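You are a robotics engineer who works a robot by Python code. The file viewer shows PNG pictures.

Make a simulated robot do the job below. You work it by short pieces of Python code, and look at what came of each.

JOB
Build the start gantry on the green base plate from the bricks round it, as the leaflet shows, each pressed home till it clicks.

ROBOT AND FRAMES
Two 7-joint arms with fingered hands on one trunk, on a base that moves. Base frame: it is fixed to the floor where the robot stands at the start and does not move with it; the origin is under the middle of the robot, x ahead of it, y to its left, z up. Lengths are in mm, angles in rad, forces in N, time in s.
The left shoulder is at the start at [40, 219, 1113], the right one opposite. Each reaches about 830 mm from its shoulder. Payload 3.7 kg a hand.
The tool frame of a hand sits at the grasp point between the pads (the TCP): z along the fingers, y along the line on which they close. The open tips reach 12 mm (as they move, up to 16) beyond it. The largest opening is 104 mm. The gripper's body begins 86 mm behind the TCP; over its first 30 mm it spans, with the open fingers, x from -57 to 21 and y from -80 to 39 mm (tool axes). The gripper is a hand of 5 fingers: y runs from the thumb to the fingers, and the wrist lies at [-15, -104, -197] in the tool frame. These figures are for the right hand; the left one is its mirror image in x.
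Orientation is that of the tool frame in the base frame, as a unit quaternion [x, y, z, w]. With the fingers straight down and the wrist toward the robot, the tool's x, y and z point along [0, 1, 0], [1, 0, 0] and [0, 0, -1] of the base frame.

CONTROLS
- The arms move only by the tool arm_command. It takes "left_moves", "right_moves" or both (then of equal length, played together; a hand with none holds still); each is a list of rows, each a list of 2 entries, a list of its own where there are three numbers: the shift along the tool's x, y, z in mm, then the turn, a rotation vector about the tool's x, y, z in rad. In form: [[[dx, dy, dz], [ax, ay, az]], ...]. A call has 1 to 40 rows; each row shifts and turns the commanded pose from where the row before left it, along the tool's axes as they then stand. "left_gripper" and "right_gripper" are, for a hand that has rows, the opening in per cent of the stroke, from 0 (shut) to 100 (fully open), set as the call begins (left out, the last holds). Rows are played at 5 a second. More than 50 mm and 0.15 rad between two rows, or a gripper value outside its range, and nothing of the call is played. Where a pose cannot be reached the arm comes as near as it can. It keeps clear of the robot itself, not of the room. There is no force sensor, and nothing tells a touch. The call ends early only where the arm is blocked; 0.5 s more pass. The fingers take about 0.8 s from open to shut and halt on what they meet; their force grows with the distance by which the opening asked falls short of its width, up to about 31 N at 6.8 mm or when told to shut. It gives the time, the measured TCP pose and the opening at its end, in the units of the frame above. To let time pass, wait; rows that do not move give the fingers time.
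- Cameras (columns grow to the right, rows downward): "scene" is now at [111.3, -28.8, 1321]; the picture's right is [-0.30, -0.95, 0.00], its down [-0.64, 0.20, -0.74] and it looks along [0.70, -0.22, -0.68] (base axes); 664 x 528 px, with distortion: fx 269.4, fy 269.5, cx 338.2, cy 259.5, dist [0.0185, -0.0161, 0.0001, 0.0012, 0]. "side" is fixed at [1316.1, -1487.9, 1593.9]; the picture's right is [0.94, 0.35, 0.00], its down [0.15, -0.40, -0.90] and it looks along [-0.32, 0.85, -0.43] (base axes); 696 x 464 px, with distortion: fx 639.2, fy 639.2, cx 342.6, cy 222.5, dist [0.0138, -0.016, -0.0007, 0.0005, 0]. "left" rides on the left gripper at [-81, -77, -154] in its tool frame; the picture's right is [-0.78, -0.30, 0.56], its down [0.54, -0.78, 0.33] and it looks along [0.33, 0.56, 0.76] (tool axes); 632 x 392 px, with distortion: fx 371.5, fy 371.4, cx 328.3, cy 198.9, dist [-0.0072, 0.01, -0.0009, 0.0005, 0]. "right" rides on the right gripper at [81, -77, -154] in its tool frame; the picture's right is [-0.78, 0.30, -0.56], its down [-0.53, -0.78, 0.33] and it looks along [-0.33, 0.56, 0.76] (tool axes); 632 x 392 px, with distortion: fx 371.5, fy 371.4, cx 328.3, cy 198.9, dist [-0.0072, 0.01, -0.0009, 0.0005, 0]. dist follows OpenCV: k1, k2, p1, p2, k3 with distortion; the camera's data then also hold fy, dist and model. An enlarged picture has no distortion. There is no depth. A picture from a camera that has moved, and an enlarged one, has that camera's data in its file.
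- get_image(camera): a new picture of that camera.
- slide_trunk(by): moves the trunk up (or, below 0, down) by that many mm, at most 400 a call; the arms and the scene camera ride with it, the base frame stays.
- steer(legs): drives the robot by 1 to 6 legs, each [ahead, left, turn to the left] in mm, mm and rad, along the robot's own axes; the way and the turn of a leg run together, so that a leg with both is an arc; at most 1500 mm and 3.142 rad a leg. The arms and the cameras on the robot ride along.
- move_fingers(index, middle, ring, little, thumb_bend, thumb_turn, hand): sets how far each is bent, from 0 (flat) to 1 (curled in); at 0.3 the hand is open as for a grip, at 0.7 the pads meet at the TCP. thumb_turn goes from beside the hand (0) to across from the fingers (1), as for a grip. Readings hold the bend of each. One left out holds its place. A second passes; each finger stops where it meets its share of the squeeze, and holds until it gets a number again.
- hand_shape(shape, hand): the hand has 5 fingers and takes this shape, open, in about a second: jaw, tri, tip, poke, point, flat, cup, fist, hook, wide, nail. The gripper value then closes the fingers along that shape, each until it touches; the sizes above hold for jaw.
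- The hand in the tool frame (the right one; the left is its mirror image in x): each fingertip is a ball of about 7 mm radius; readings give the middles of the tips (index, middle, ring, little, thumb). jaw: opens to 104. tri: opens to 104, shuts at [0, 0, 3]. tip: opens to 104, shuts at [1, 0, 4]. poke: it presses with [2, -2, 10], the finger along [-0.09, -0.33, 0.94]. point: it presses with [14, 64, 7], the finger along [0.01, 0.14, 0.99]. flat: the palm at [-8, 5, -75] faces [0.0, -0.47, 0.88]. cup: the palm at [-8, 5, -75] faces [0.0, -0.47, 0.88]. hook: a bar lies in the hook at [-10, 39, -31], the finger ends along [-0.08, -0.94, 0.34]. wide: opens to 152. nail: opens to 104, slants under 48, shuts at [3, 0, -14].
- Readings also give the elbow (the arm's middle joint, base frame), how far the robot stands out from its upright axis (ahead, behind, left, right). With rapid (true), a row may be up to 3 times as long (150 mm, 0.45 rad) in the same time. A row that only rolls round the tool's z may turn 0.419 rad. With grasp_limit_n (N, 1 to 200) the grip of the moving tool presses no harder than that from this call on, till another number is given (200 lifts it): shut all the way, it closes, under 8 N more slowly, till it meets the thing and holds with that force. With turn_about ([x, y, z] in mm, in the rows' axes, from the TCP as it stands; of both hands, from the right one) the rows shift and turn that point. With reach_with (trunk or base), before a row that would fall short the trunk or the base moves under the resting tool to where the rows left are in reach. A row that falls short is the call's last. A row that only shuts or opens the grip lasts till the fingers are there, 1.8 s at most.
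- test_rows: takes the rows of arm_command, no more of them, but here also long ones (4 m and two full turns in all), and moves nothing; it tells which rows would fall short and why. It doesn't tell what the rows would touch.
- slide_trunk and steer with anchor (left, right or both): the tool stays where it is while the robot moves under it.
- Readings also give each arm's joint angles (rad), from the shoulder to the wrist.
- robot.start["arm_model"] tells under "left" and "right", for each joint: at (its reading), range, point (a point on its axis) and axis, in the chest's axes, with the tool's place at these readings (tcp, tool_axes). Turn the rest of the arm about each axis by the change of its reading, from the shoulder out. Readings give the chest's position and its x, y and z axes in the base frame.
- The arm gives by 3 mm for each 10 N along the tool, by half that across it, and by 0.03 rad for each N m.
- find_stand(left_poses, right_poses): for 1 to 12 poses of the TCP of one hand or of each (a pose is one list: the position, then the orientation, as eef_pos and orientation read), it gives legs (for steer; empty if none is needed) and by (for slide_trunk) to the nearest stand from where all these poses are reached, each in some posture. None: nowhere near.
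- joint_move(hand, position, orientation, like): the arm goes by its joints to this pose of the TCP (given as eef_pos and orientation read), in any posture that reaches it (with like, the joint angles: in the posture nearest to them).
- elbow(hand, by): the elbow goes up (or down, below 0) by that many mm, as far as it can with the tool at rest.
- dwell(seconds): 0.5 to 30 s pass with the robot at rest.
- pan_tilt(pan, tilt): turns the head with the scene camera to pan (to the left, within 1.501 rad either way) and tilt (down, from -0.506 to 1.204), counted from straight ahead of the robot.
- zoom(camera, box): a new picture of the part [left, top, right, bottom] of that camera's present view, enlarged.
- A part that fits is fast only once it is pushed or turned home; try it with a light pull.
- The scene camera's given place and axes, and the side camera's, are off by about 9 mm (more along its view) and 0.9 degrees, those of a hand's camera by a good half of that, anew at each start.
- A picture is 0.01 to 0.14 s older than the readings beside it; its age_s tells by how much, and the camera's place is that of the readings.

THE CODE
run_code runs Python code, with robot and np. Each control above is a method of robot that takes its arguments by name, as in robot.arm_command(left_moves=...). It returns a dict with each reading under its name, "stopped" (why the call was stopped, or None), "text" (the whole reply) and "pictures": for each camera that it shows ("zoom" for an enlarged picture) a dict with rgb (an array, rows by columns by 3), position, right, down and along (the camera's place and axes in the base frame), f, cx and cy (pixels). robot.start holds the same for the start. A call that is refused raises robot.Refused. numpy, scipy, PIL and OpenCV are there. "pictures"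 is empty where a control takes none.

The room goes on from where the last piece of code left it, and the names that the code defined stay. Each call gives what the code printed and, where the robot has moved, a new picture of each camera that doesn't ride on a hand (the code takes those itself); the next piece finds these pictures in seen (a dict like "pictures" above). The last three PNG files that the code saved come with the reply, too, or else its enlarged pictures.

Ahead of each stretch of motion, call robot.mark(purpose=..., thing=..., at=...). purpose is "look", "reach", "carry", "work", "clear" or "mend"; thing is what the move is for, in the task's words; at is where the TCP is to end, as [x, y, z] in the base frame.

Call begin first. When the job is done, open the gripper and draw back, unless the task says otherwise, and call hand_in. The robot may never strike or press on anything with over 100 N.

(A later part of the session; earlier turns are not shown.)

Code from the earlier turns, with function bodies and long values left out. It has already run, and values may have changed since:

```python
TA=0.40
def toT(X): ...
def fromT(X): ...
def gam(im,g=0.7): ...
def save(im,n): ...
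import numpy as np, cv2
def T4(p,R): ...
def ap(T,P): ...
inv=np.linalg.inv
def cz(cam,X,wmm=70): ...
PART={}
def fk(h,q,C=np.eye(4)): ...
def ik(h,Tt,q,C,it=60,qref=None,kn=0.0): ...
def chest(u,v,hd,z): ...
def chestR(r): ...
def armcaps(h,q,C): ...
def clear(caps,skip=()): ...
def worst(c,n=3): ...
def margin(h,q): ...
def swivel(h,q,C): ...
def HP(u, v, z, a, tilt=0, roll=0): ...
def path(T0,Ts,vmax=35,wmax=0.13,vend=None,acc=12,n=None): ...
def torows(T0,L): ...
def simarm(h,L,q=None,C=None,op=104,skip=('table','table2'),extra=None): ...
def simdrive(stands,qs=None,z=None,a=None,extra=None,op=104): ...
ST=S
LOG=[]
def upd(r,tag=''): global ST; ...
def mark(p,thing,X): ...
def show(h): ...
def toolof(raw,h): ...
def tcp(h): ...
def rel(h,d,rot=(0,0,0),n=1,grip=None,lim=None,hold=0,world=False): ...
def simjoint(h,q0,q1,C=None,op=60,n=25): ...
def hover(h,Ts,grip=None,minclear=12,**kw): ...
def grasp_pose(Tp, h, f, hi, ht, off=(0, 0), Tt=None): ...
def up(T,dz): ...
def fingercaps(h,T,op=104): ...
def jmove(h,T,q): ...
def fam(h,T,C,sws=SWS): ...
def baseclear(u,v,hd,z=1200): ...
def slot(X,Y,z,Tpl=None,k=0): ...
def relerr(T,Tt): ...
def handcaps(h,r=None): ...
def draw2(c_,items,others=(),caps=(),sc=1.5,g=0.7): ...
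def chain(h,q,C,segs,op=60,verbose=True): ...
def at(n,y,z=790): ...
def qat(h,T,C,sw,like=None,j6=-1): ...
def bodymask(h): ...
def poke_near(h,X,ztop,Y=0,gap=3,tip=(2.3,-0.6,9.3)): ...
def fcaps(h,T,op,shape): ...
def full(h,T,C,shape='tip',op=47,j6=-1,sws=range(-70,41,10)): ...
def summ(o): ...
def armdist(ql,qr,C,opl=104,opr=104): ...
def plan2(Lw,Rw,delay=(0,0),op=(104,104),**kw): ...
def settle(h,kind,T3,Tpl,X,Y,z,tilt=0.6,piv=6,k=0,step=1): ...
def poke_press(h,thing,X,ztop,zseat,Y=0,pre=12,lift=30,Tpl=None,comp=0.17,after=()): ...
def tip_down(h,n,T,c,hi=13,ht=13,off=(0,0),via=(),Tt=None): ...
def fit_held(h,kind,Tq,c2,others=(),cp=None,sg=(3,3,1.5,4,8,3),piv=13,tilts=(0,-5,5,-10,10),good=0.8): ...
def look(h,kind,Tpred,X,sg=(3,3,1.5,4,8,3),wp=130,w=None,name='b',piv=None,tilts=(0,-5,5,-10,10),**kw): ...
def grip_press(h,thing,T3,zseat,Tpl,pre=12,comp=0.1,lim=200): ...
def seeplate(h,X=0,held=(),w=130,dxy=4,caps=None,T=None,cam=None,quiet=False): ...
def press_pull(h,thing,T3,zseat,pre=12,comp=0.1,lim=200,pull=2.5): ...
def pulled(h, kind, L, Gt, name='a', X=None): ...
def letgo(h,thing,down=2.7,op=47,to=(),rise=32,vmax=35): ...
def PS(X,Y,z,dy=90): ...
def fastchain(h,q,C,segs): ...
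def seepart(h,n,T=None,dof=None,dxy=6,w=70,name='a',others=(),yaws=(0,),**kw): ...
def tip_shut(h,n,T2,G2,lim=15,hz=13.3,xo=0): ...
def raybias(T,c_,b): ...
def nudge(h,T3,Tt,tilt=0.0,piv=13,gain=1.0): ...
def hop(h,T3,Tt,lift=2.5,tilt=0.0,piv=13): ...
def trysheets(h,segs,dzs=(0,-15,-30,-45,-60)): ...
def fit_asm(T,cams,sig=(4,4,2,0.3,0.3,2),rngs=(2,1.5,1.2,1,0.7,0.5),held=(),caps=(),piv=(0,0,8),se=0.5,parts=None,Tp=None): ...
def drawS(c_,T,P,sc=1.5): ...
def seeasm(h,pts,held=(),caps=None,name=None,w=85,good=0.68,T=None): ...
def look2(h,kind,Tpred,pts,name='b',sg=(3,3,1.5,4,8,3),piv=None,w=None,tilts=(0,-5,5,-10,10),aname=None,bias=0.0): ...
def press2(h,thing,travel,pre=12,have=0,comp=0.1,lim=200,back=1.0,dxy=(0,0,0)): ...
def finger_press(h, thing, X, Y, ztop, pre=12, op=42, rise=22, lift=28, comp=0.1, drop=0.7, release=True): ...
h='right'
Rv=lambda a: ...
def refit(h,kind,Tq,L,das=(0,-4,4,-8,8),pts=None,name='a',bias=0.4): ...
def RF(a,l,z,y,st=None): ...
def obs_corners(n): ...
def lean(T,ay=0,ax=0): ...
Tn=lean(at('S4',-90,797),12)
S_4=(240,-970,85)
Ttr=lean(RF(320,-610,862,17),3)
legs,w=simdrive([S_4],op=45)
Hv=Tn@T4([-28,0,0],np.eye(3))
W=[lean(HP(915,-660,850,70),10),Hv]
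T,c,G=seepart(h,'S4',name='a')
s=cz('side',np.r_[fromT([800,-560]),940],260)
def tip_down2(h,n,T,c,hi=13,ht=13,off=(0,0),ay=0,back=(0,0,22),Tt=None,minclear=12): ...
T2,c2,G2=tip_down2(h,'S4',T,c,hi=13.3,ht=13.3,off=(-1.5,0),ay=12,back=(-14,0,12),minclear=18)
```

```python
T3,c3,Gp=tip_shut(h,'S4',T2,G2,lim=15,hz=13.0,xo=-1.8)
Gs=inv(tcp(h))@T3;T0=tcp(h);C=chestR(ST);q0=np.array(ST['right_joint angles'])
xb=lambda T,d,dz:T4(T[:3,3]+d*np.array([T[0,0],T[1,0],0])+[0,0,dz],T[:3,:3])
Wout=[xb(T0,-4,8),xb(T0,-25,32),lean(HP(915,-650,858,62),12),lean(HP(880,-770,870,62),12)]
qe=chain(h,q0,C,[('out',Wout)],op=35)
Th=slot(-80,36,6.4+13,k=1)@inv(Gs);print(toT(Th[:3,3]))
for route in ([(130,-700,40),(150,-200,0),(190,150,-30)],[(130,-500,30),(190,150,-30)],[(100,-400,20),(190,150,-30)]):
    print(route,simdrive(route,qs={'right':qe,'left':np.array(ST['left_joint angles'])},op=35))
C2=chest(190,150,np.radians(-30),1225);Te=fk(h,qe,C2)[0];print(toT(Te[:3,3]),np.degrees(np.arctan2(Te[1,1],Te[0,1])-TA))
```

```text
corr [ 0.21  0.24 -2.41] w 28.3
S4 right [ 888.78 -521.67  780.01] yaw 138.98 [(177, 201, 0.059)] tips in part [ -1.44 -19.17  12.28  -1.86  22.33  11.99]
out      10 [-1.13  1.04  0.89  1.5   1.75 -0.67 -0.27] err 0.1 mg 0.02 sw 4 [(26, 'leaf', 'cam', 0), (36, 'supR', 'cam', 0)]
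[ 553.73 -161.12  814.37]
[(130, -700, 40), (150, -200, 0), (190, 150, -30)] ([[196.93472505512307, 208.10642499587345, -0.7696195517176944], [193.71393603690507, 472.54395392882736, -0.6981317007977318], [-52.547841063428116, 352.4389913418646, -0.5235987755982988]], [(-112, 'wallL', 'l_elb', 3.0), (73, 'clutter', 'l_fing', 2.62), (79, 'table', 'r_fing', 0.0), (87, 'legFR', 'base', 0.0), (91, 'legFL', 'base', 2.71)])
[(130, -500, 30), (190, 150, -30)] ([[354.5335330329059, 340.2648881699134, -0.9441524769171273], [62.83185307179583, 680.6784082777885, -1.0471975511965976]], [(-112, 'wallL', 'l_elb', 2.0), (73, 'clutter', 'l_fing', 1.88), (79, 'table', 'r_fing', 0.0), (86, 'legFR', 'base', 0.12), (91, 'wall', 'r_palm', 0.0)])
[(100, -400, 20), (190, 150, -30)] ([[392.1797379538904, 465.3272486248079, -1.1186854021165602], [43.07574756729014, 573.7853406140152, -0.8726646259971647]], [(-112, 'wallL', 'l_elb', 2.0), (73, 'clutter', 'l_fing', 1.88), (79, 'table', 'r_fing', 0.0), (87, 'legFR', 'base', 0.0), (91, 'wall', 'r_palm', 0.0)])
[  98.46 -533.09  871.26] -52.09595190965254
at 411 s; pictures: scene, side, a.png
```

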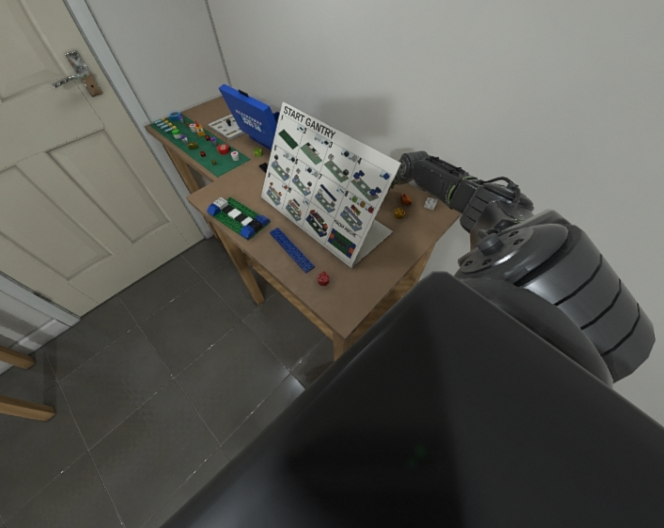

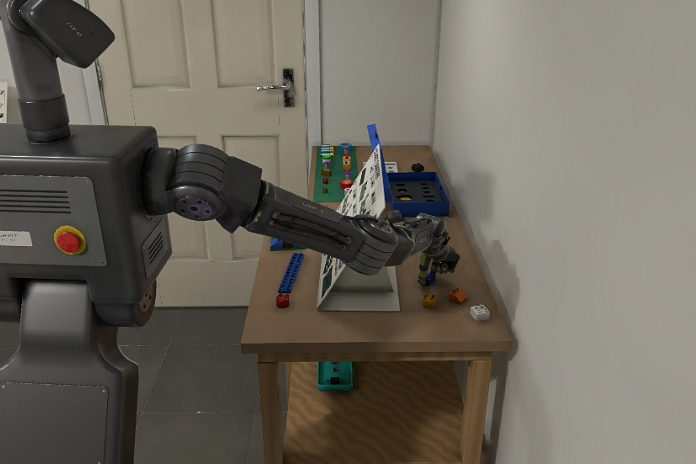

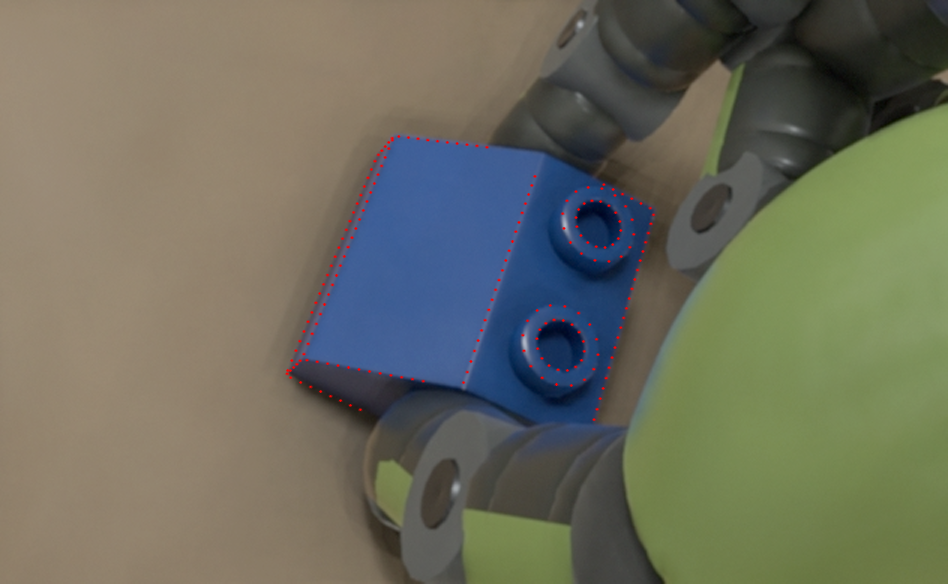

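```python
print(obs_corners('wallL')[:,1].min(),obs_corners('clutter').min(0),obs_corners('clutter').max(0),obs_corners('gauge').min(0),obs_corners('gauge').max(0))
S_L=(190,150,-30);C2=chest(*S_L[:2],np.radians(S_L[2]),1225)
Wout=[xb(T0,-4,8),xb(T0,-25,32),lean(HP(915,-650,858,70),12),lean(HP(885,-715,870,88),12)]
qe=chain(h,q0,C,[('out',Wout)],op=35)
ql=np.array(ST['left_joint angles'])
for pk in [(450,250,950,0),(450,200,950,-20),(420,150,950,-30),(480,250,950,20),(400,200,940,-40),(400,150,940,-60)]:
    Tl=RF(*pk);qn=chain('left',ql,C,[('park',[Tl])],op=47,verbose=False);E=ap(inv(C),fk('left',qn,C)[1][3])
    print(pk,qn.round(2),'sw',round(swivel('left',qn,C)),'elbow',E.round(),simdrive([(100,-400,20),S_L],qs={'right':qe,'left':qn},op=47)[1][:3])
    qr=qat('right',Th,C2,-10);print('    arms',armdist(qn,qr,C2,47,35),toT(fk('left',qn,C2)[0][:3,3]))
```

```text
524.0 [610.   5. 781.] [770. 530. 850.] [775. 150. 781.] [910. 318. 825.]
out      10 [-0.72  1.29  0.48  1.12  2.18 -0.93 -0.93] err 0.1 mg 0.43 sw 7 [(26, 'leaf', 'cam', 0), (35, 'supR', 'cam', 0)]
(450, 250, 950, 0) [ 0.93  1.12 -1.11  2.17  0.73 -1.27  1.06] sw -9 elbow [167. 497. -84.] [(-19, 'wallL', 'l_elb', 2.0), (26, 'lid', 'l_fing', 2.0), (53, 'wall', 'r_wr', 0.0)]
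    arms 145 [704.94 141.22 951.04]
(450, 200, 950, -20) [ 0.96  1.05 -1.13  2.13  0.86 -1.13  0.74] sw -11 elbow [184. 486. -91.] [(-1, 'wallL', 'l_elb', 2.0), (36, 'lid', 'l_fing', 2.0), (53, 'wall', 'r_wr', 0.0)]
    arms 128 [679.94  97.92 951.07]
(420, 150, 950, -30) [ 0.97  0.98 -1.16  2.21  0.85 -1.16  0.69] sw -13 elbow [ 200.  473. -101.] [(18, 'wallL', 'l_elb', 2.0), (53, 'wall', 'r_wr', 0.0), (78, 'table', 'r_fing', 0.0)]
    arms 70 [628.96  69.62 951.05]
(480, 250, 950, 20) [ 0.97  0.95 -1.12  2.06  0.62 -1.54  1.34] sw -15 elbow [ 208.  467. -105.] [(-6, 'lid', 'l_fing', 2.0), (26, 'wallL', 'l_elb', 2.0), (53, 'wall', 'r_wr', 0.0)]
    arms 125 [730.92 126.22 951.08]
(400, 200, 940, -40) [ 0.92  1.2  -1.16  2.21  1.07 -0.93  0.34] sw -5 elbow [148. 508. -74.] [(-36, 'wallL', 'l_elb', 2.0), (53, 'wall', 'r_wr', 0.0), (78, 'table', 'r_fing', 0.0)]
    arms 118 [636.65 122.91 941.01]
(400, 150, 940, -60) [ 0.98  1.04 -1.19  2.11  1.29 -0.96 -0.05] sw -10 elbow [188. 485. -90.] [(3, 'wallL', 'l_elb', 2.0), (53, 'wall', 'r_wr', 0.0), (78, 'table', 'r_fing', 0.0)]
    arms 68 [611.65  79.61 941.03]
at 411 s; pictures: none, as the robot has not moved
```

```python
Tl0=fk('left',ql,C)[0];print(swivel('left',ql,C),ap(inv(C),fk('left',ql,C)[1][3]))
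for Tl in (Tl0,RF(400,310,945,10)):
  for sw in (-30,-45,-55,-65):
    qn=qat('left',Tl,C,sw);E=ap(inv(C),fk('left',qn,C)[1][3])
    print(sw,qn.round(2),round(margin('left',qn),2),'elbow',E.round(),simdrive([(100,-400,20),S_L],qs={'right':qe,'left':qn},op=47)[1][:4],armdist(qn,qr,C2,47,35))
Tk3=at('K3',0,797)
for sw in (-45,-55):
    qn=qat('left',Tl0,C,sw)
    chain('left',qn,C2,[('toK3',[HP(800,250,960,10),up(Tk3,60)]),('dn',[Tk3])],op=47)
```

```text
11.988901091790725 [ 51.07 537.32  -2.01]
-30 [-0.22  0.95  0.22  2.24  0.79 -1.31  0.44] 0.27 elbow [  18.  481. -180.] [(-85, 'wallL', 'l_elb', 2.0), (53, 'wall', 'r_wr', 0.0), (74, 'clutter', 'l_fing', 2.0), (78, 'table', 'r_fing', 0.0)] 247
-45 [-0.13  0.73  0.29  2.24  0.72 -1.48  0.26] 0.27 elbow [  27.  436. -232.] [(-47, 'wallL', 'l_elb', 2.0), (53, 'wall', 'r_wr', 0.0), (74, 'clutter', 'l_fing', 2.0), (78, 'table', 'r_fing', 0.0)] 247
-55 [-0.07  0.59  0.34  2.24  0.66 -1.58  0.13] 0.27 elbow [  38.  401. -260.] [(-13, 'wallL', 'l_elb', 2.0), (53, 'wall', 'r_wr', 0.0), (74, 'clutter', 'l_fing', 2.0), (78, 'table', 'r_fing', 0.0)] 247
-65 [-0.01  0.45  0.4   2.24  0.59 -1.68  0.  ] 0.27 elbow [  54.  364. -282.] [(25, 'wallL', 'l_elb', 2.0), (53, 'wall', 'r_wr', 0.0), (74, 'clutter', 'l_fing', 2.0), (78, 'table', 'r_fing', 0.0)] 247
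-30 [ 0.11  0.97 -0.17  2.31  0.59 -1.51  0.84] 0.2 elbow [  78.  480. -177.] [(-55, 'wallL', 'l_elb', 2.0), (53, 'wall', 'r_wr', 0.0), (78, 'table', 'r_fing', 0.0), (85, 'clutter', 'l_fing', 2.0)] 185
-45 [ 0.08  0.74 -0.02  2.31  0.5  -1.64  0.62] 0.2 elbow [  76.  434. -231.] [(-20, 'wallL', 'l_elb', 2.0), (53, 'wall', 'r_wr', 0.0), (78, 'table', 'r_fing', 0.0), (85, 'clutter', 'l_fing', 2.0)] 185
-55 [ 0.08  0.59  0.06  2.31  0.43 -1.71  0.48] 0.2 elbow [  80.  397. -260.] [(11, 'wallL', 'l_elb', 2.0), (53, 'wall', 'r_wr', 0.0), (78, 'table', 'r_fing', 0.0), (85, 'clutter', 'l_fing', 2.0)] 185
-65 [ 0.1   0.44  0.13  2.31  0.35 -1.78  0.32] 0.2 elbow [  86.  357. -282.] [(48, 'wallL', 'l_elb', 2.0), (53, 'wall', 'r_wr', 0.0), (78, 'table', 'r_fing', 0.0), (85, 'clutter', 'l_fing', 2.0)] 185
toK3     13 [ 0.85  0.45 -0.23  0.8  -0.03 -1.22  0.91] err 0.1 mg 0.21 sw -62 [(-44, 'wallL', 'elb', 0), (37, 'gauge', 'fing', 11)]
dn       4 [ 0.88  0.4  -0.26  0.55 -0.07 -1.    0.97] err 0.0 mg 0.52 sw -62 [(23, 'gauge', 'fing', 3), (40, 'wall', 'fing', 0)]
toK3     13 [ 0.85  0.4  -0.11  0.8  -0.13 -1.21  0.85] err 0.0 mg 0.18 sw -69 [(-10, 'wallL', 'elb', 0), (37, 'gauge', 'fing', 11)]
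dn       4 [ 0.87  0.36 -0.13  0.55 -0.17 -1.    0.92] err 0.0 mg 0.52 sw -69 [(23, 'gauge', 'fing', 3), (40, 'wall', 'fing', 0)]
at 411 s; pictures: none, as the robot has not moved
```

```python
Tp=slot(-80,32,6.4+3,k=1)@inv(Gs)
for st in [(190,100,-30),(195,100,-35),(185,70,-30),(180,60,-35),(200,110,-40),(170,100,-35),(150,100,-35),(150,100,-25),(130,100,-35)]:
    Cx=chest(st[0],st[1],np.radians(st[2]),1225);o=full('right',Tp,Cx);o2=full('left',Tk3,Cx)
    out=[]
    for pk,sw in (((440,220,950,-10),-12),((440,220,950,-10),-40),((385,360,933,0),-60)):
        qn=qat('left',RF(*pk),C,sw);cl=clear(armcaps('left',qn,Cx)+fingercaps('left',fk('left',qn,Cx)[0],47));out.append((worst(cl,1)[0][:2],armdist(qn,qat('right',Tp,Cx,-10),Cx,47,35)))
    print(st,baseclear(*st,1225),[(x[0],round(float(x[2]),2)) for x in o if x[0] in(-50,-30,-10,10)],'K3',len(o2),out)
```

```text
(190, 100, -30) 79 [(-50, 0.12), (-30, 0.13), (-10, 0.23), (10, 0.2)] K3 12 [((36, 'lid'), 102), ((36, 'lid'), 103), ((56, 'wallL'), 206)]
(195, 100, -35) 79 [(-50, 0.15), (-30, 0.16), (-10, 0.25), (10, 0.24)] K3 12 [((35, 'lid'), 84), ((34, 'lid'), 84), ((35, 'lid'), 182)]
(185, 70, -30) 77 [(-30, 0.1), (-10, 0.2), (10, 0.16)] K3 12 [((41, 'lid'), 83), ((41, 'lid'), 83), ((59, 'lid'), 179)]
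(180, 60, -35) 75 [(-50, 0.12), (-30, 0.14), (-10, 0.24), (10, 0.22)] K3 12 [((49, 'lid'), 56), ((49, 'lid'), 56), ((35, 'lid'), 143)]
(200, 110, -40) 81 [(-50, 0.2), (-30, 0.21), (-10, 0.3), (10, 0.31)] K3 12 [((37, 'lid'), 68), ((36, 'lid'), 68), ((14, 'lid'), 166)]
(170, 100, -35) 104 [(-50, 0.19), (-30, 0.21), (-10, 0.3), (10, 0.3)] K3 12 [((59, 'lid'), 70), ((59, 'lid'), 70), ((54, 'lid'), 171)]
(150, 100, -35) 121 [(-50, 0.23), (-30, 0.25), (-10, 0.33), (10, 0.36)] K3 0 [((73, 'wallL'), 55), ((79, 'lid'), 55), ((71, 'lid'), 163)]
(150, 100, -25) 115 [(-50, 0.15), (-30, 0.16), (-10, 0.25), (10, 0.24)] K3 0 [((5, 'wallL'), 111), ((40, 'wallL'), 111), ((39, 'wallL'), 223)]
(130, 100, -35) 138 [(-50, 0.27), (-30, 0.29), (-10, 0.37), (10, 0.34)] K3 0 [((74, 'wallL'), 41), ((91, 'clutter'), 41), ((73, 'clutter'), 157)]
at 411 s; pictures: none, as the robot has not moved
```

```python
mark('carry','blue slope brick',Tp[:3,3])
hover(h,Wout,vmax=32,acc=8,minclear=20)
upd(robot.elbow(hand='left',by=-275),'elbow');show('left')
S_L=(170,100,-35)
legs,w=simdrive([(100,-400,20),S_L],op=47);print(legs,w)
print(swivel('left',np.array(ST['left_joint angles']),chestR(ST)))
```

```text
sim 11 {'q': array([-0.72,  1.29,  0.48,  1.12,  2.17, -0.93, -0.93]), 'err': np.float64(0.1), 'margin': np.float64(0.43), 'sw': 7, 'worst': [(26, 'leaf', 'cam', 1), (31, 'supR', 'cam', 0), (53, 'wall', 'palm', 5)]}
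right tcp [ 885.68 -717.32  871.6 ] ypr [88.07  0.17 11.71] w 27.0 elbow [  738.01 -1023.7   1141.2 ] q [-0.7   1.25  0.53  1.13  2.09 -0.97 -0.9 ] chest [ 218.96 -964.83   84.1 ] 1224.5 t 413.4
left tcp [ -98.93 -545.22  933.8 ] ypr [84.1  -0.19 -0.26] w 47.8 elbow [-309.94 -856.08 1219.4 ] q [ 0.79  1.59 -1.16  2.24  0.79 -0.82  0.98] chest [ 219.16 -965.89   84.1 ] 1222.5 t 416.2
[[393.11574349241494, 465.90608257642106, -1.1186853985742662], [4.301298527389817, 524.776998918312, -0.9599310885968813]] [(-34, 'wallL', 'l_elb', 2.0), (53, 'wall', 'r_wr', 0.0), (55, 'lid', 'l_fing', 2.0), (73, 'clutter', 'l_fing', 1.88), (81, 'table', 'r_fing', 0.0)]
11.843634776771797
at 416 s; pictures: scene, side
```

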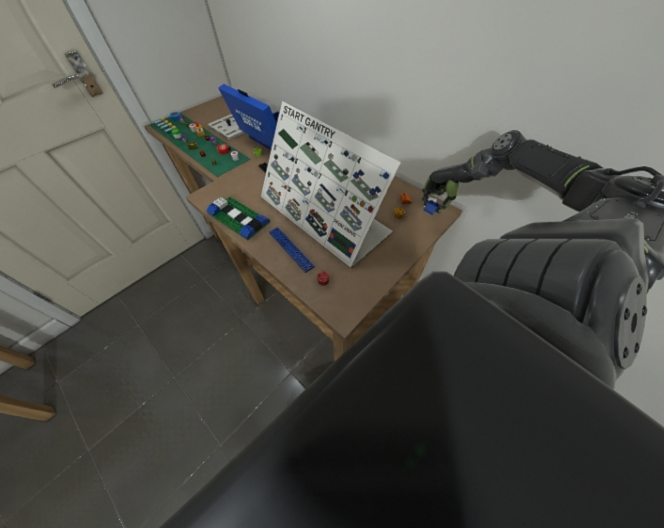

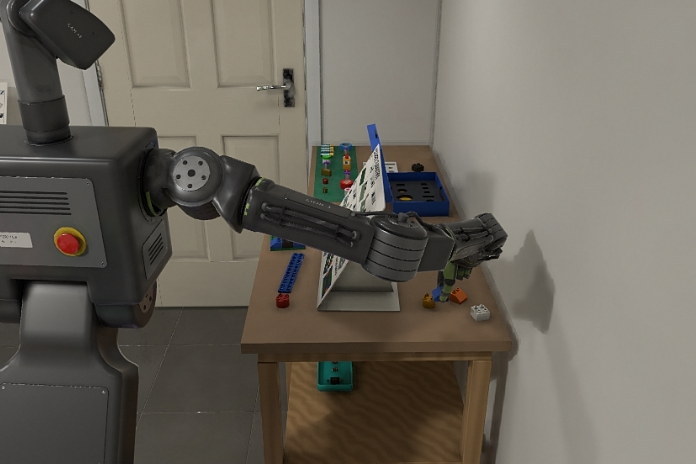

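```python
print(LOG[-1][1]['text'][:700])
C=chestR(ST);ql=np.array(ST['left_joint angles']);Tl0=fk('left',ql,C)[0]
F=fam('left',Tl0,C,np.radians(np.arange(-70,31,5.)))
for i,sw in enumerate(np.arange(-70,31,5)): print(sw,[F['Q'][b,i].round(2).tolist() for b in range(4) if F['M'][b,i]>0 and F['Q'][b,i,5]<0])
```

```text
t: 416.2
left_eef_pos: [121.2, -540.7, 933.8]
left_orientation: [-0.148, 0.989, 0.002, 0.002]
left_gripper_width: 47.8
left_shape: tip
left_bend: [0.51, 0.93, 0.95, 0.96, 0.51, 1.0]
left_fingertips: [[0.8, 31.1, 4.2], [8.0, -3.7, -46.4], [24.8, -7.4, -56.1], [35.1, -9.1, -62.4], [0.4, -33.1, 2.7]]
left_joint angles: [0.791, 1.595, -1.164, 2.244, 0.794, -0.819, 0.979]
left_elbow: [47.9, -909.2, 1219.4]
left hand out of reach, approached as far as the arm can: row 1
right_eef_pos: [1095.3, -316.3, 871.6]
right_orientation: [-0.18, 0.978, -0.02, -0.1]
right_gripper_width: 27.0
right_shape: tip
right_bend: [0.61, 1.0, 1.0, 1.0, 0.59, 1.0]
right_fingertips: [[0.6, 19.0, 3.6], [-8.8, -2.8, -57.4],
-70 [[0.03, 0.38, 0.43, 2.24, 0.55, -1.73, -0.06]]
-65 [[-0.0, 0.45, 0.4, 2.24, 0.59, -1.68, 0.0]]
-60 [[-0.04, 0.52, 0.37, 2.24, 0.63, -1.64, 0.07]]
-55 [[-0.07, 0.59, 0.34, 2.24, 0.66, -1.59, 0.14]]
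-50 [[-0.1, 0.66, 0.31, 2.24, 0.7, -1.54, 0.2]]
-45 [[-0.13, 0.74, 0.29, 2.24, 0.72, -1.48, 0.26]]
-40 [[-0.16, 0.81, 0.27, 2.24, 0.75, -1.43, 0.32]]
-35 [[-0.18, 0.88, 0.24, 2.24, 0.77, -1.37, 0.38]]
-30 [[-0.21, 0.96, 0.22, 2.24, 0.79, -1.31, 0.44]]
-25 [[-0.24, 1.03, 0.2, 2.24, 0.81, -1.26, 0.5]]
-20 [[-0.27, 1.1, 0.19, 2.24, 0.82, -1.2, 0.56]]
-15 [[-0.31, 1.18, 0.17, 2.24, 0.83, -1.14, 0.62]]
-10 [[-0.34, 1.25, 0.16, 2.24, 0.83, -1.08, 0.68]]
-5 [[-0.39, 1.33, 0.16, 2.24, 0.83, -1.02, 0.74]]
0 [[-0.45, 1.4, 0.18, 2.24, 0.83, -0.96, 0.81]]
5 [[-0.58, 1.48, 0.27, 2.24, 0.82, -0.9, 0.88]]
10 [[1.86, 1.6, -2.22, 2.24, 0.8, -0.84, 0.95]]
15 [[-0.01, 1.63, -0.39, 2.24, 0.78, -0.78, 1.03]]
20 [[-0.24, 1.71, -0.21, 2.24, 0.75, -0.73, 1.12]]
25 [[-0.32, 1.78, -0.17, 2.24, 0.71, -0.67, 1.21]]
30 [[-0.37, 1.85, -0.16, 2.24, 0.66, -0.62, 1.31]]
at 416 s; pictures: none, as the robot has not moved
```

```python
Tl=RF(380,355,935,0);qn=qat('left',Tl,C,-60);print(qn.round(2),simjoint('left',ql,qn,op=47))
mark('clear','left arm',Tl[:3,3])
jmove('left',Tl,qn);show('left')
legs,w=simdrive([(100,-400,20),S_L],op=47);print(legs,w)
```

```text
[-0.04  0.52  0.36  2.27  0.62 -1.65  0.08] {'dev': 122, 'lo': array([-100., -552.,  935.]), 'hi': array([  -1., -490.,  986.]), 'worst': [(477, 'table', 'fing', 11), (481, 'unk', 'elb', 0)]}
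left tcp [ -96.15 -551.49  935.6 ] ypr [84.1  -0.15  0.21] w 47.8 elbow [-192.32 -889.63  974.3 ] q [-0.1   0.65  0.32  2.27  0.69 -1.56  0.2 ] chest [ 219.66 -966.     84.1 ] 1222.2 t 419.8
[[392.8772266969301, 466.38775798288384, -1.1186853920567272], [4.301298527389817, 524.776998918312, -0.9599310885968813]] [(43, 'wallL', 'l_elb', 2.0), (53, 'wall', 'r_wr', 0.0), (62, 'lid', 'l_fing', 2.0), (75, 'clutter', 'l_fing', 2.0), (82, 'table', 'r_fing', 0.0)]
at 420 s; pictures: scene, side
```

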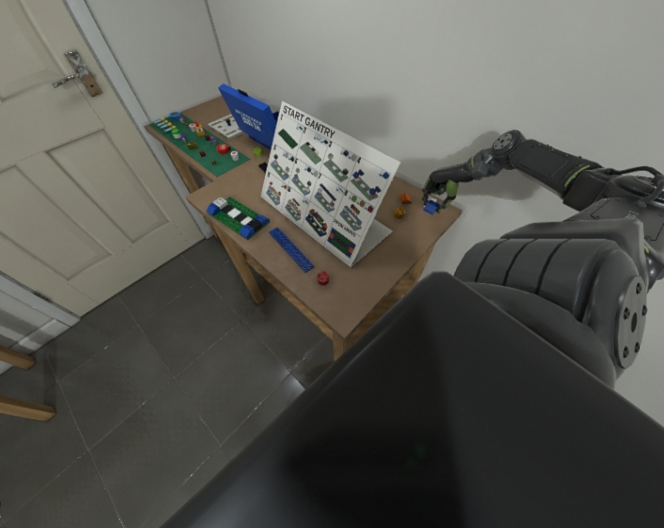

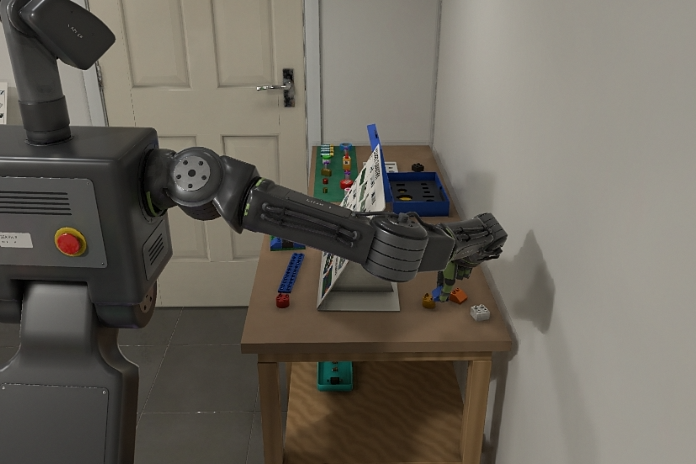

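```python
mark('carry','blue slope brick',Tp[:3,3])
S_L=(170,92,-35)
legs,w=simdrive([(110,-230,0),S_L],op=47);print(legs,w)
assert w[0][0]>45
upd(robot.steer(legs=[[float(x) for x in legs[0]]]),'steer');show(h)
legs,w=simdrive([S_L],op=47);print(legs,w)
assert w[0][0]>40
upd(robot.steer(legs=[[float(x) for x in legs[0]]]),'steer');show(h);show('left')
```

```text
[[450.89827780243246, 679.3446342610016, -1.4677512424555932], [-40.22679291748472, 330.2500964664642, -0.6108652381980153]] [(51, 'wallL', 'l_elb', 2.0), (53, 'wall', 'r_wr', 0.0), (58, 'lid', 'l_fing', 2.0), (75, 'clutter', 'l_fing', 2.0), (82, 'table', 'r_fing', 0.0)]
right tcp [ 424.1  -892.29  871.4 ] ypr [ 2.29 -0.02 11.97] w 25.1 elbow [ 105.62 -769.91 1143.  ] q [-0.71  1.25  0.55  1.14  2.08 -0.97 -0.89] chest [ 124.33 -248.54   -1.39] 1221.8 t 424.3
[[-63.87174083865994, 342.65707184552235, -0.5865251428258184]] [(51, 'wallL', 'l_elb', 1.0), (58, 'lid', 'l_fing', 1.0), (75, 'clutter', 'l_fing', 1.0), (99, 'legFL', 'base', 0.92), (120, 'gauge', 'l_fing', 1.0)]
right tcp [  60.35 -609.41  871.4 ] ypr [-31.14   0.12  11.79] w 25.6 elbow [-134.74 -332.8  1145.4 ] q [-0.71  1.25  0.55  1.14  2.08 -0.97 -0.89] chest [168.58  92.12 -34.97] 1221.6 t 427.1
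left tcp [683.06 167.53 935.  ] ypr [-35.1    0.03   0.32] w 47.8 elbow [437.17 413.07 974.3 ] q [-0.1   0.65  0.32  2.27  0.69 -1.56  0.2 ] chest [168.58  92.12 -34.97] 1221.6 t 427.1
at 427 s; pictures: scene, side
```

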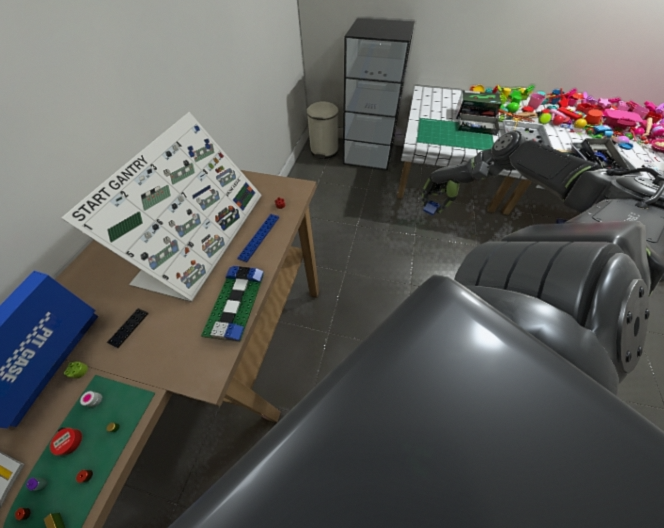

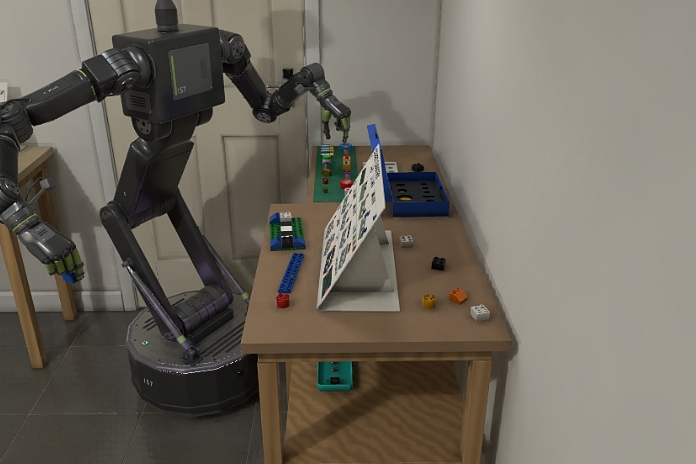

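```python
Tq=tcp(h)@Gs;cp=handcaps(h);c2=cz(h,ap(Tq,[0,0,10]),65);Ts,st=fit_held(h,'slope',Tq,c2,[],cp,(3,3,1.5,4,8,3),13,(0,-5,5,-10,10));print(st,relerr(Ts,Tq))
save(draw2(c2,[('slope',Ts)],caps=cp),'a')
Gs2=inv(tcp(h))@raybias(Ts,c2,0.4)
C=chestR(ST);q0=np.array(ST['right_joint angles'])
Th=slot(-80,36,6.4+13,k=1)@inv(Gs2);print(toT(Th[:3,3]))
for W in ([lean(HP(300,-480,875,-45),12),lean(HP(480,-260,865,-75),12),up(Th,30),Th],[lean(HP(330,-500,875,-40),12),lean(HP(500,-280,865,-65),12),up(Th,30),Th]):
    trysheets(h,[('in',W)],dzs=(0,));chain(h,q0,C,[('in',W)],op=35)
print([(x[0],round(float(x[2]),2),x[1].round(2).tolist()) for x in full(h,Th,C)])
```

```text
[(168, 194, 0.052)] [-0.11 -1.19 -0.68  0.59 -0.95  1.62]
[ 554.11 -159.47  815.48]
0 sw 2 [('in', 'fail')]
in       21 [-1.13  2.55  0.96  2.    0.99 -1.57  2.98] err 516.5 mg 0.02 sw 28 [(69, 'legFL', 'fing', 20), (81, 'leaf', 'fing', 20)]
0 sw 2 [('in', 'fail')]
in       21 [-1.13  2.55  1.33  2.49  2.84  1.99 -0.94] err 1029.0 mg 0.02 sw 19 [(69, 'legFL', 'fing', 20), (81, 'leaf', 'fing', 20)]
[(-70, 0.18, [0.46, -0.11, -0.94, 1.48, -0.4, -1.82, 1.78]), (-60, 0.15, [0.56, -0.05, -1.06, 1.48, -0.24, -1.86, 1.9]), (-50, 0.13, [0.66, 0.0, -1.2, 1.48, -0.08, -1.88, 2.02]), (-40, 0.13, [0.77, 0.04, -1.33, 1.48, 0.08, -1.88, 2.15]), (-30, 0.15, [0.88, 0.06, -1.47, 1.48, 0.25, -1.86, 2.28]), (-20, 0.18, [0.99, 0.06, -1.61, 1.48, 0.4, -1.82, 2.4]), (-10, 0.24, [1.1, 0.05, -1.75, 1.48, 0.55, -1.77, 2.51]), (0, 0.31, [1.21, 0.02, -1.88, 1.48, 0.69, -1.7, 2.61]), (10, 0.31, [1.32, -0.02, -2.02, 1.48, 0.83, -1.61, 2.7]), (20, 0.23, [1.42, -0.08, -2.15, 1.48, 0.95, -1.52, 2.77]), (30, 0.16, [1.51, -0.14, -2.27, 1.48, 1.07, -1.41, 2.84]), (40, 0.11, [1.59, -0.22, -2.39, 1.48, 1.18, -1.3, 2.89])]
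at 427 s; pictures: a.png
```

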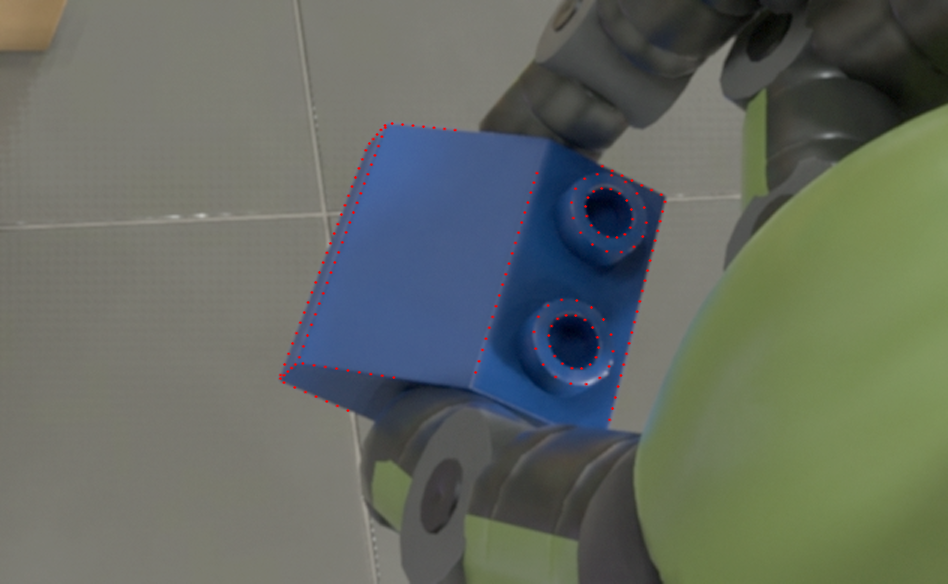

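```python
def trace(h,q,C,W,**kw):
    L=path(fk(h,q,C)[0],W,**kw)
    for T in L[::1]:
        q,e=ik(h,T,q,C,20);print(toT(T[:3,3]).round(),q.round(2),round(e,1),round(swivel(h,q,C)))
for W in ([lean(HP(300,-620,875,-25),12),lean(HP(490,-480,875,-45),12),lean(HP(548,-290,868,-70),12),up(Th,30),Th],
          [lean(HP(300,-600,875,-15),12),lean(HP(490,-450,875,-25),12),lean(HP(548,-280,868,-55),12),up(Th,30),Th]):
    trysheets(h,[('in',W)],dzs=(0,-40,-80));chain(h,q0,C,[('in',W)],op=35)
trace(h,q0,C,W,vmax=45,wmax=0.14)
```

```text
0 sw 2 [('in', 'J6', 0.05, 'j6', 0.89, 'sw', -56)]
-40 sw -14 [('in', 'J6', 0.08, 'j6', 0.98, 'sw', -65)]
-80 sw -32 [('in', 'J6', 0.15, 'j6', 1.1, 'sw', -79)]
in       24 [ 0.59 -0.03 -1.11  1.48 -0.19 -1.87  1.94] err 0.1 mg 0.05 sw -56 [(69, 'legFL', 'fing', 23), (81, 'leaf', 'fing', 23)]
0 sw 2 [('in', 'J6', 0.06, 'j6', 0.95, 'sw', -60)]
-40 sw -14 [('in', 'J6', 0.1, 'j6', 1.04, 'sw', -69)]
-80 sw -32 [('in', 'J6', 0.17, 'j6', 1.16, 'sw', -82)]
in       25 [ 0.55 -0.05 -1.06  1.48 -0.25 -1.86  1.89] err 0.1 mg 0.06 sw -61 [(69, 'legFL', 'fing', 24), (81, 'leaf', 'fing', 24)]
[  72. -612.  873.] [-0.66  1.28  0.47  1.12  2.11 -0.96 -0.9 ] 0.0 3
[  95. -616.  873.] [-0.5   1.34  0.27  1.1   2.17 -0.95 -0.92] 0.0 6
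[ 130. -620.  874.] [-0.13  1.36 -0.1   1.06  2.16 -0.96 -0.93] 0.0 5
[ 174. -621.  874.] [ 0.21  1.27 -0.28  1.02  1.98 -1.04 -0.87] 0.0 -5
[ 218. -618.  875.] [ 0.41  1.18 -0.37  1.    1.85 -1.09 -0.83] 0.0 -13
[ 262. -611.  875.] [ 0.53  1.1  -0.44  0.99  1.75 -1.11 -0.77] 0.0 -18
[ 304. -599.  875.] [ 0.61  1.04 -0.49  1.02  1.67 -1.1  -0.69] 0.0 -21
[ 345. -581.  875.] [ 0.66  0.99 -0.54  1.07  1.59 -1.06 -0.56] 0.0 -23
[ 383. -559.  875.] [ 0.69  0.94 -0.59  1.14  1.5  -1.02 -0.42] 0.0 -24
[ 420. -534.  875.] [ 0.72  0.89 -0.64  1.21  1.39 -0.98 -0.25] 0.0 -25
[ 453. -504.  875.] [ 0.73  0.85 -0.69  1.29  1.27 -0.95 -0.05] 0.0 -26
[ 480. -469.  875.] [ 0.74  0.8  -0.74  1.39  1.12 -0.95  0.17] 0.1 -27
[ 499. -429.  875.] [ 0.72  0.77 -0.78  1.51  0.94 -0.97  0.43] 0.0 -28
[ 514. -388.  874.] [ 0.7   0.71 -0.81  1.63  0.72 -1.06  0.72] 0.0 -30
[ 528. -346.  872.] [ 0.68  0.61 -0.84  1.71  0.5  -1.2   0.98] 0.0 -34
[ 540. -308.  870.] [ 0.66  0.5  -0.87  1.75  0.32 -1.35  1.19] 0.0 -39
[ 550. -272.  867.] [ 0.65  0.38 -0.91  1.76  0.17 -1.5   1.35] 0.0 -44
[ 554. -240.  865.] [ 0.64  0.26 -0.95  1.74  0.04 -1.64  1.5 ] 0.1 -49
[ 556. -211.  863.] [ 0.63  0.15 -0.99  1.7  -0.07 -1.77  1.62] 0.0 -53
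[ 555. -183.  858.] [ 0.61  0.04 -1.02  1.64 -0.16 -1.88  1.74] 0.0 -56
[ 554. -162.  850.] [ 0.59 -0.04 -1.04  1.56 -0.23 -1.94  1.84] 0.0 -59
[ 554. -159.  827.] [ 0.57 -0.05 -1.06  1.51 -0.24 -1.89  1.88] 0.0 -60
[ 554. -159.  815.] [ 0.55 -0.05 -1.06  1.48 -0.24 -1.86  1.9 ] 0.0 -60
at 427 s; pictures: none, as the robot has not moved
```

```python
W=[lean(HP(300,-600,872,-15),10),lean(HP(490,-450,866,-25),7),lean(HP(552,-280,852,-58),6),lean(up(Th,24),-3),Th]
hover(h,W,vmax=45,wmax=0.14,acc=10)
T2,Tpl,c2=look2(h,'slope',tcp(h)@Gs2,[(-80,15,15),(0,15,8)],aname='a',bias=0.4)
```

```text
sim 24 {'q': array([ 0.54, -0.05, -1.05,  1.48, -0.26, -1.86,  1.88]), 'err': np.float64(0.1), 'margin': np.float64(0.05), 'sw': -61, 'worst': [(62, 'legFL', 'fing', 23), (69, 'leaf', 'fing', 17), (127, 'clutter', 'fing', 22)]}
right tcp [ 556.54 -159.19  813.7 ] ypr [-87.15  -1.34  11.  ] w 25.7 elbow [ 240.43 -193.5   964.7 ] q [ 0.59 -0.02 -1.11  1.48 -0.18 -1.87  1.94] chest [172.03  95.66 -34.97] 1222.2 t 432.9
asm right [ 528.75 -246.87  779.97] yaw -85.30 tilt [-0.08 -0.07] [(72, 139, 0.142), (303, 342, 0.056)] sd [0.3  0.15 0.52 0.07]
slope [(175, 196, 0.038)] in plate [-82.33  38.07  17.55  -0.01   0.29  -1.12] tips in plate [ -64.1   37.9   30.8 -104.4   37.    30.7]
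at 433 s; pictures: scene, side, a.png, b.png
```

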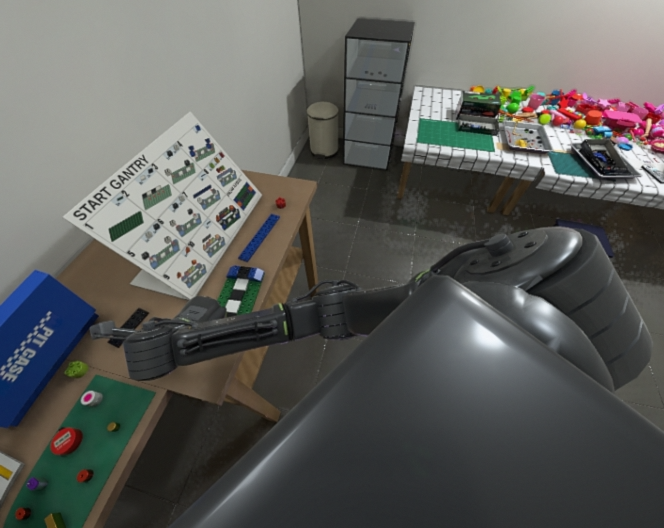

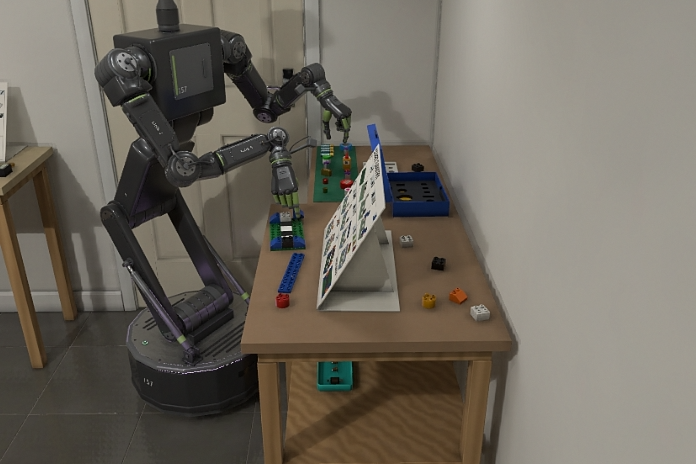

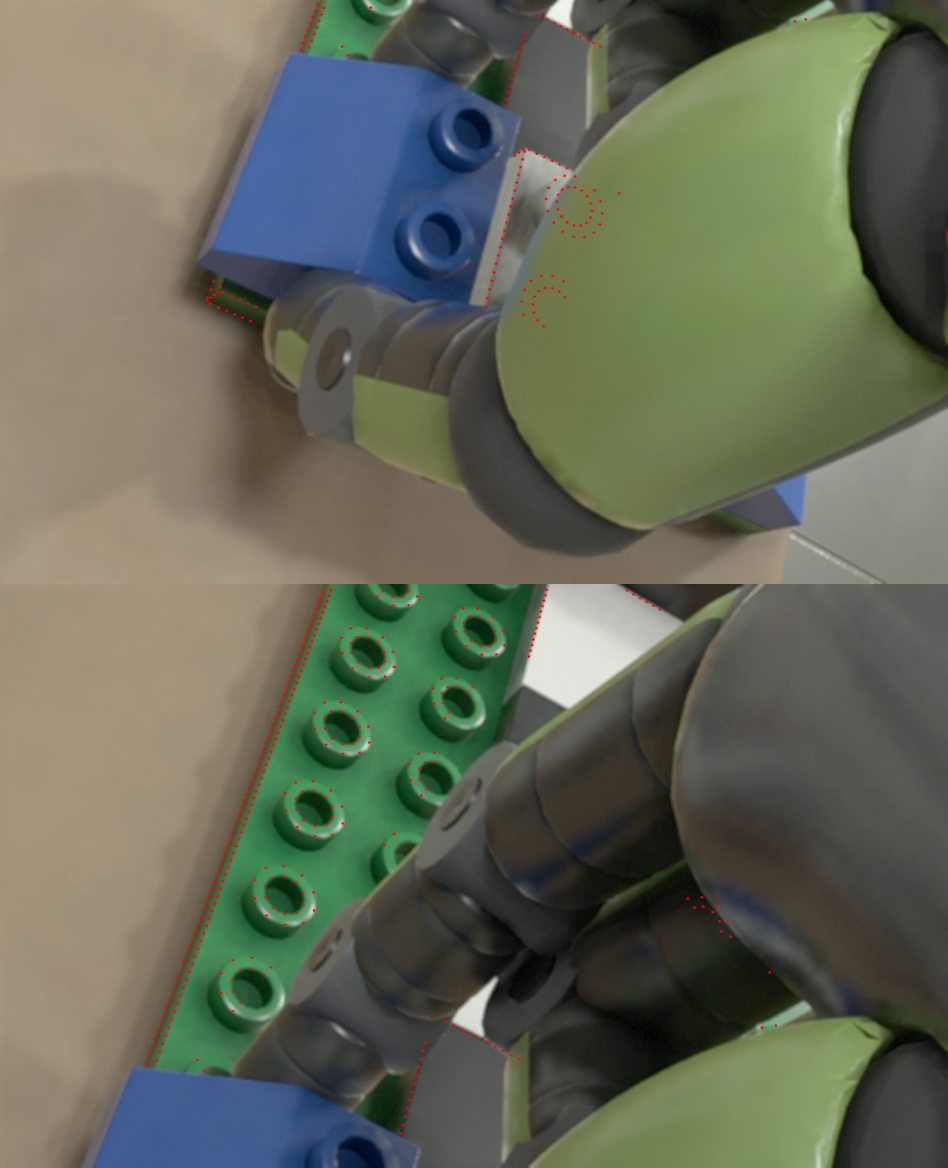

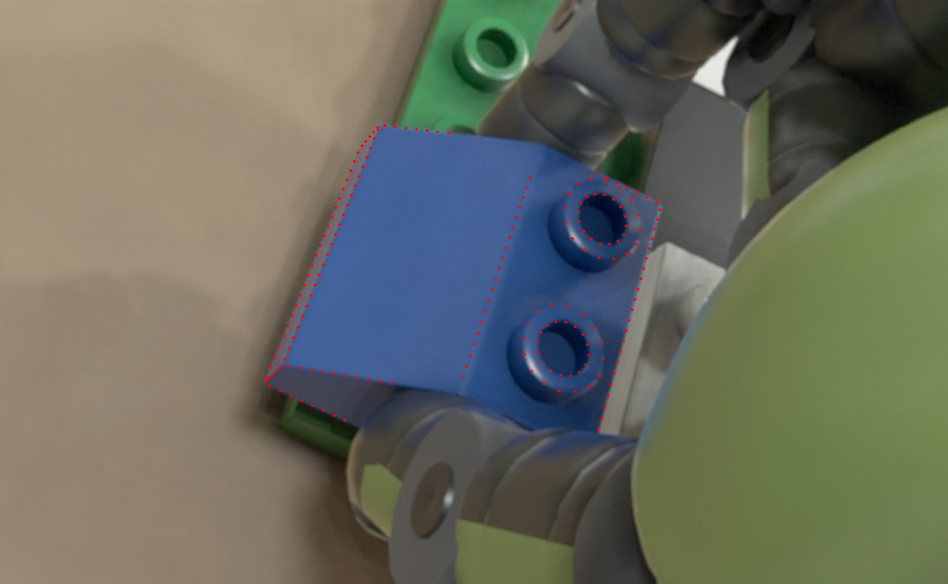

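```python
Tq=settle(h,'slope',T2,Tpl,-80,32.15,6.4+3.4,tilt=0.6,piv=13,k=1)
T3,Tpl,c2=look2(h,'slope',Tq,[(-80,15,15),(-20,25,8)],aname=None,bias=0.4)
```

```text
move [-7.28  2.29  6.52  0.05  0.04 -1.13]
right tcp [ 549.49 -162.51  806.5 ] ypr [-86.23  -1.65  10.93] w 25.7 elbow [ 235.08 -198.95  959.8 ] q [ 0.58  0.   -1.12  1.5  -0.19 -1.85  1.94] chest [171.98  95.79 -34.97] 1222.2 t 434.0
asm right [ 526.56 -245.36  779.96] yaw -85.37 tilt [-0.09  0.09] [(187, 232, 0.065), (360, 409, 0.054)] sd [0.23 0.1  0.41 0.05]
slope [(175, 196, 0.041)] in plate [-80.16  31.84  10.65  -0.38  -0.03  -0.37] tips in plate [ -61.9   32.    23.8 -102.2   30.6   23.5]
at 434 s; pictures: scene, side, b.png
```

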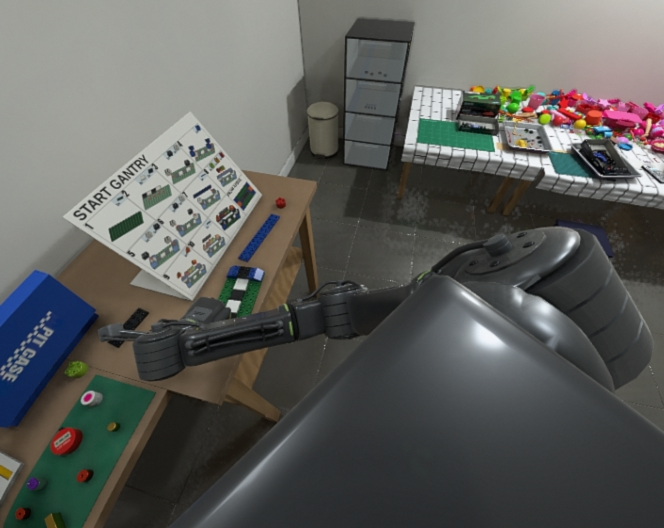

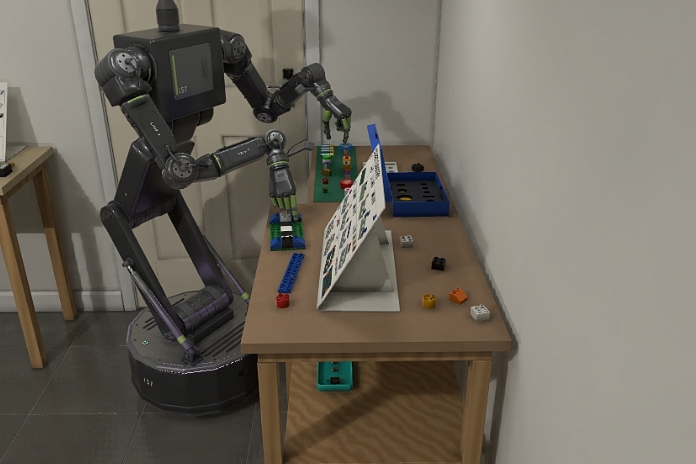

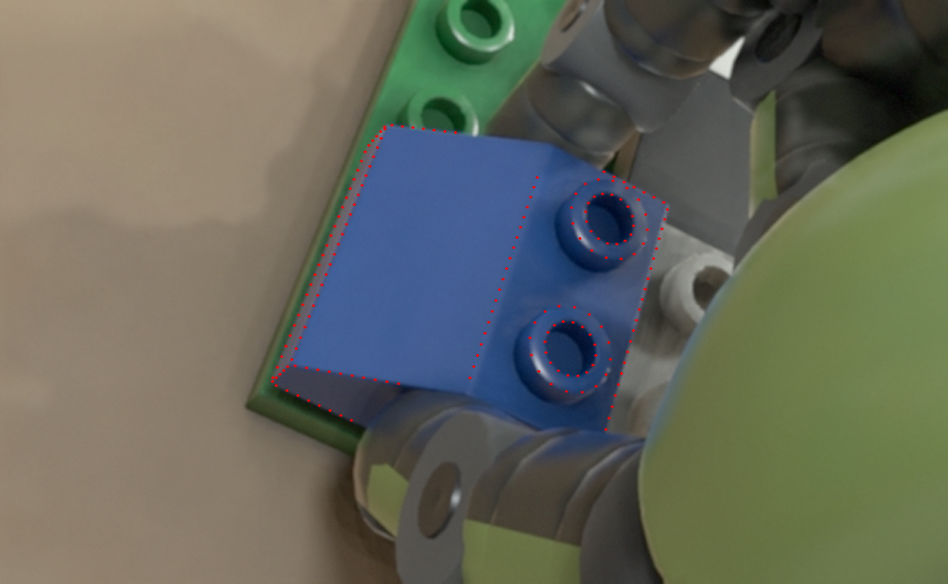

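```python
Gt=inv(tcp(h))@T3;z0=tcp(h)[2,3]
mark('work','blue slope brick',up(tcp(h),-4)[:3,3])
rel(h,[0,0,-6],world=True,n=2,grip=0,lim=20);dz=z0-tcp(h)[2,3];print('went',dz);show(h)
T3,Tpl,c2=look2(h,'slope',tcp(h)@Gt,[(-80,15,15),(-20,25,8)],aname=None,bias=0.4)
```

```text
went 3.169138272211285
right tcp [ 550.7  -162.48  803.3 ] ypr [-86.57  -1.59  11.31] w 27.2 elbow [ 235.08 -198.95  959.8 ] q [ 0.57  0.   -1.12  1.49 -0.19 -1.84  1.94] chest [170.8   94.55 -34.97] 1222.2 t 434.9
asm right [ 526.56 -242.84  781.52] yaw -87.19 tilt [ 0.11 -0.07] [(74, 177, 0.154), (133, 321, 0.191)] sd [0.33 0.19 0.55 0.13]
slope [(98, 192, 0.124)] in plate [-79.68  33.32   6.75   5.63  -1.39   7.63] tips in plate [ -59.7   38.2   20.6 -100.2   28.    18.9]
at 435 s; pictures: scene, side, b.png
```

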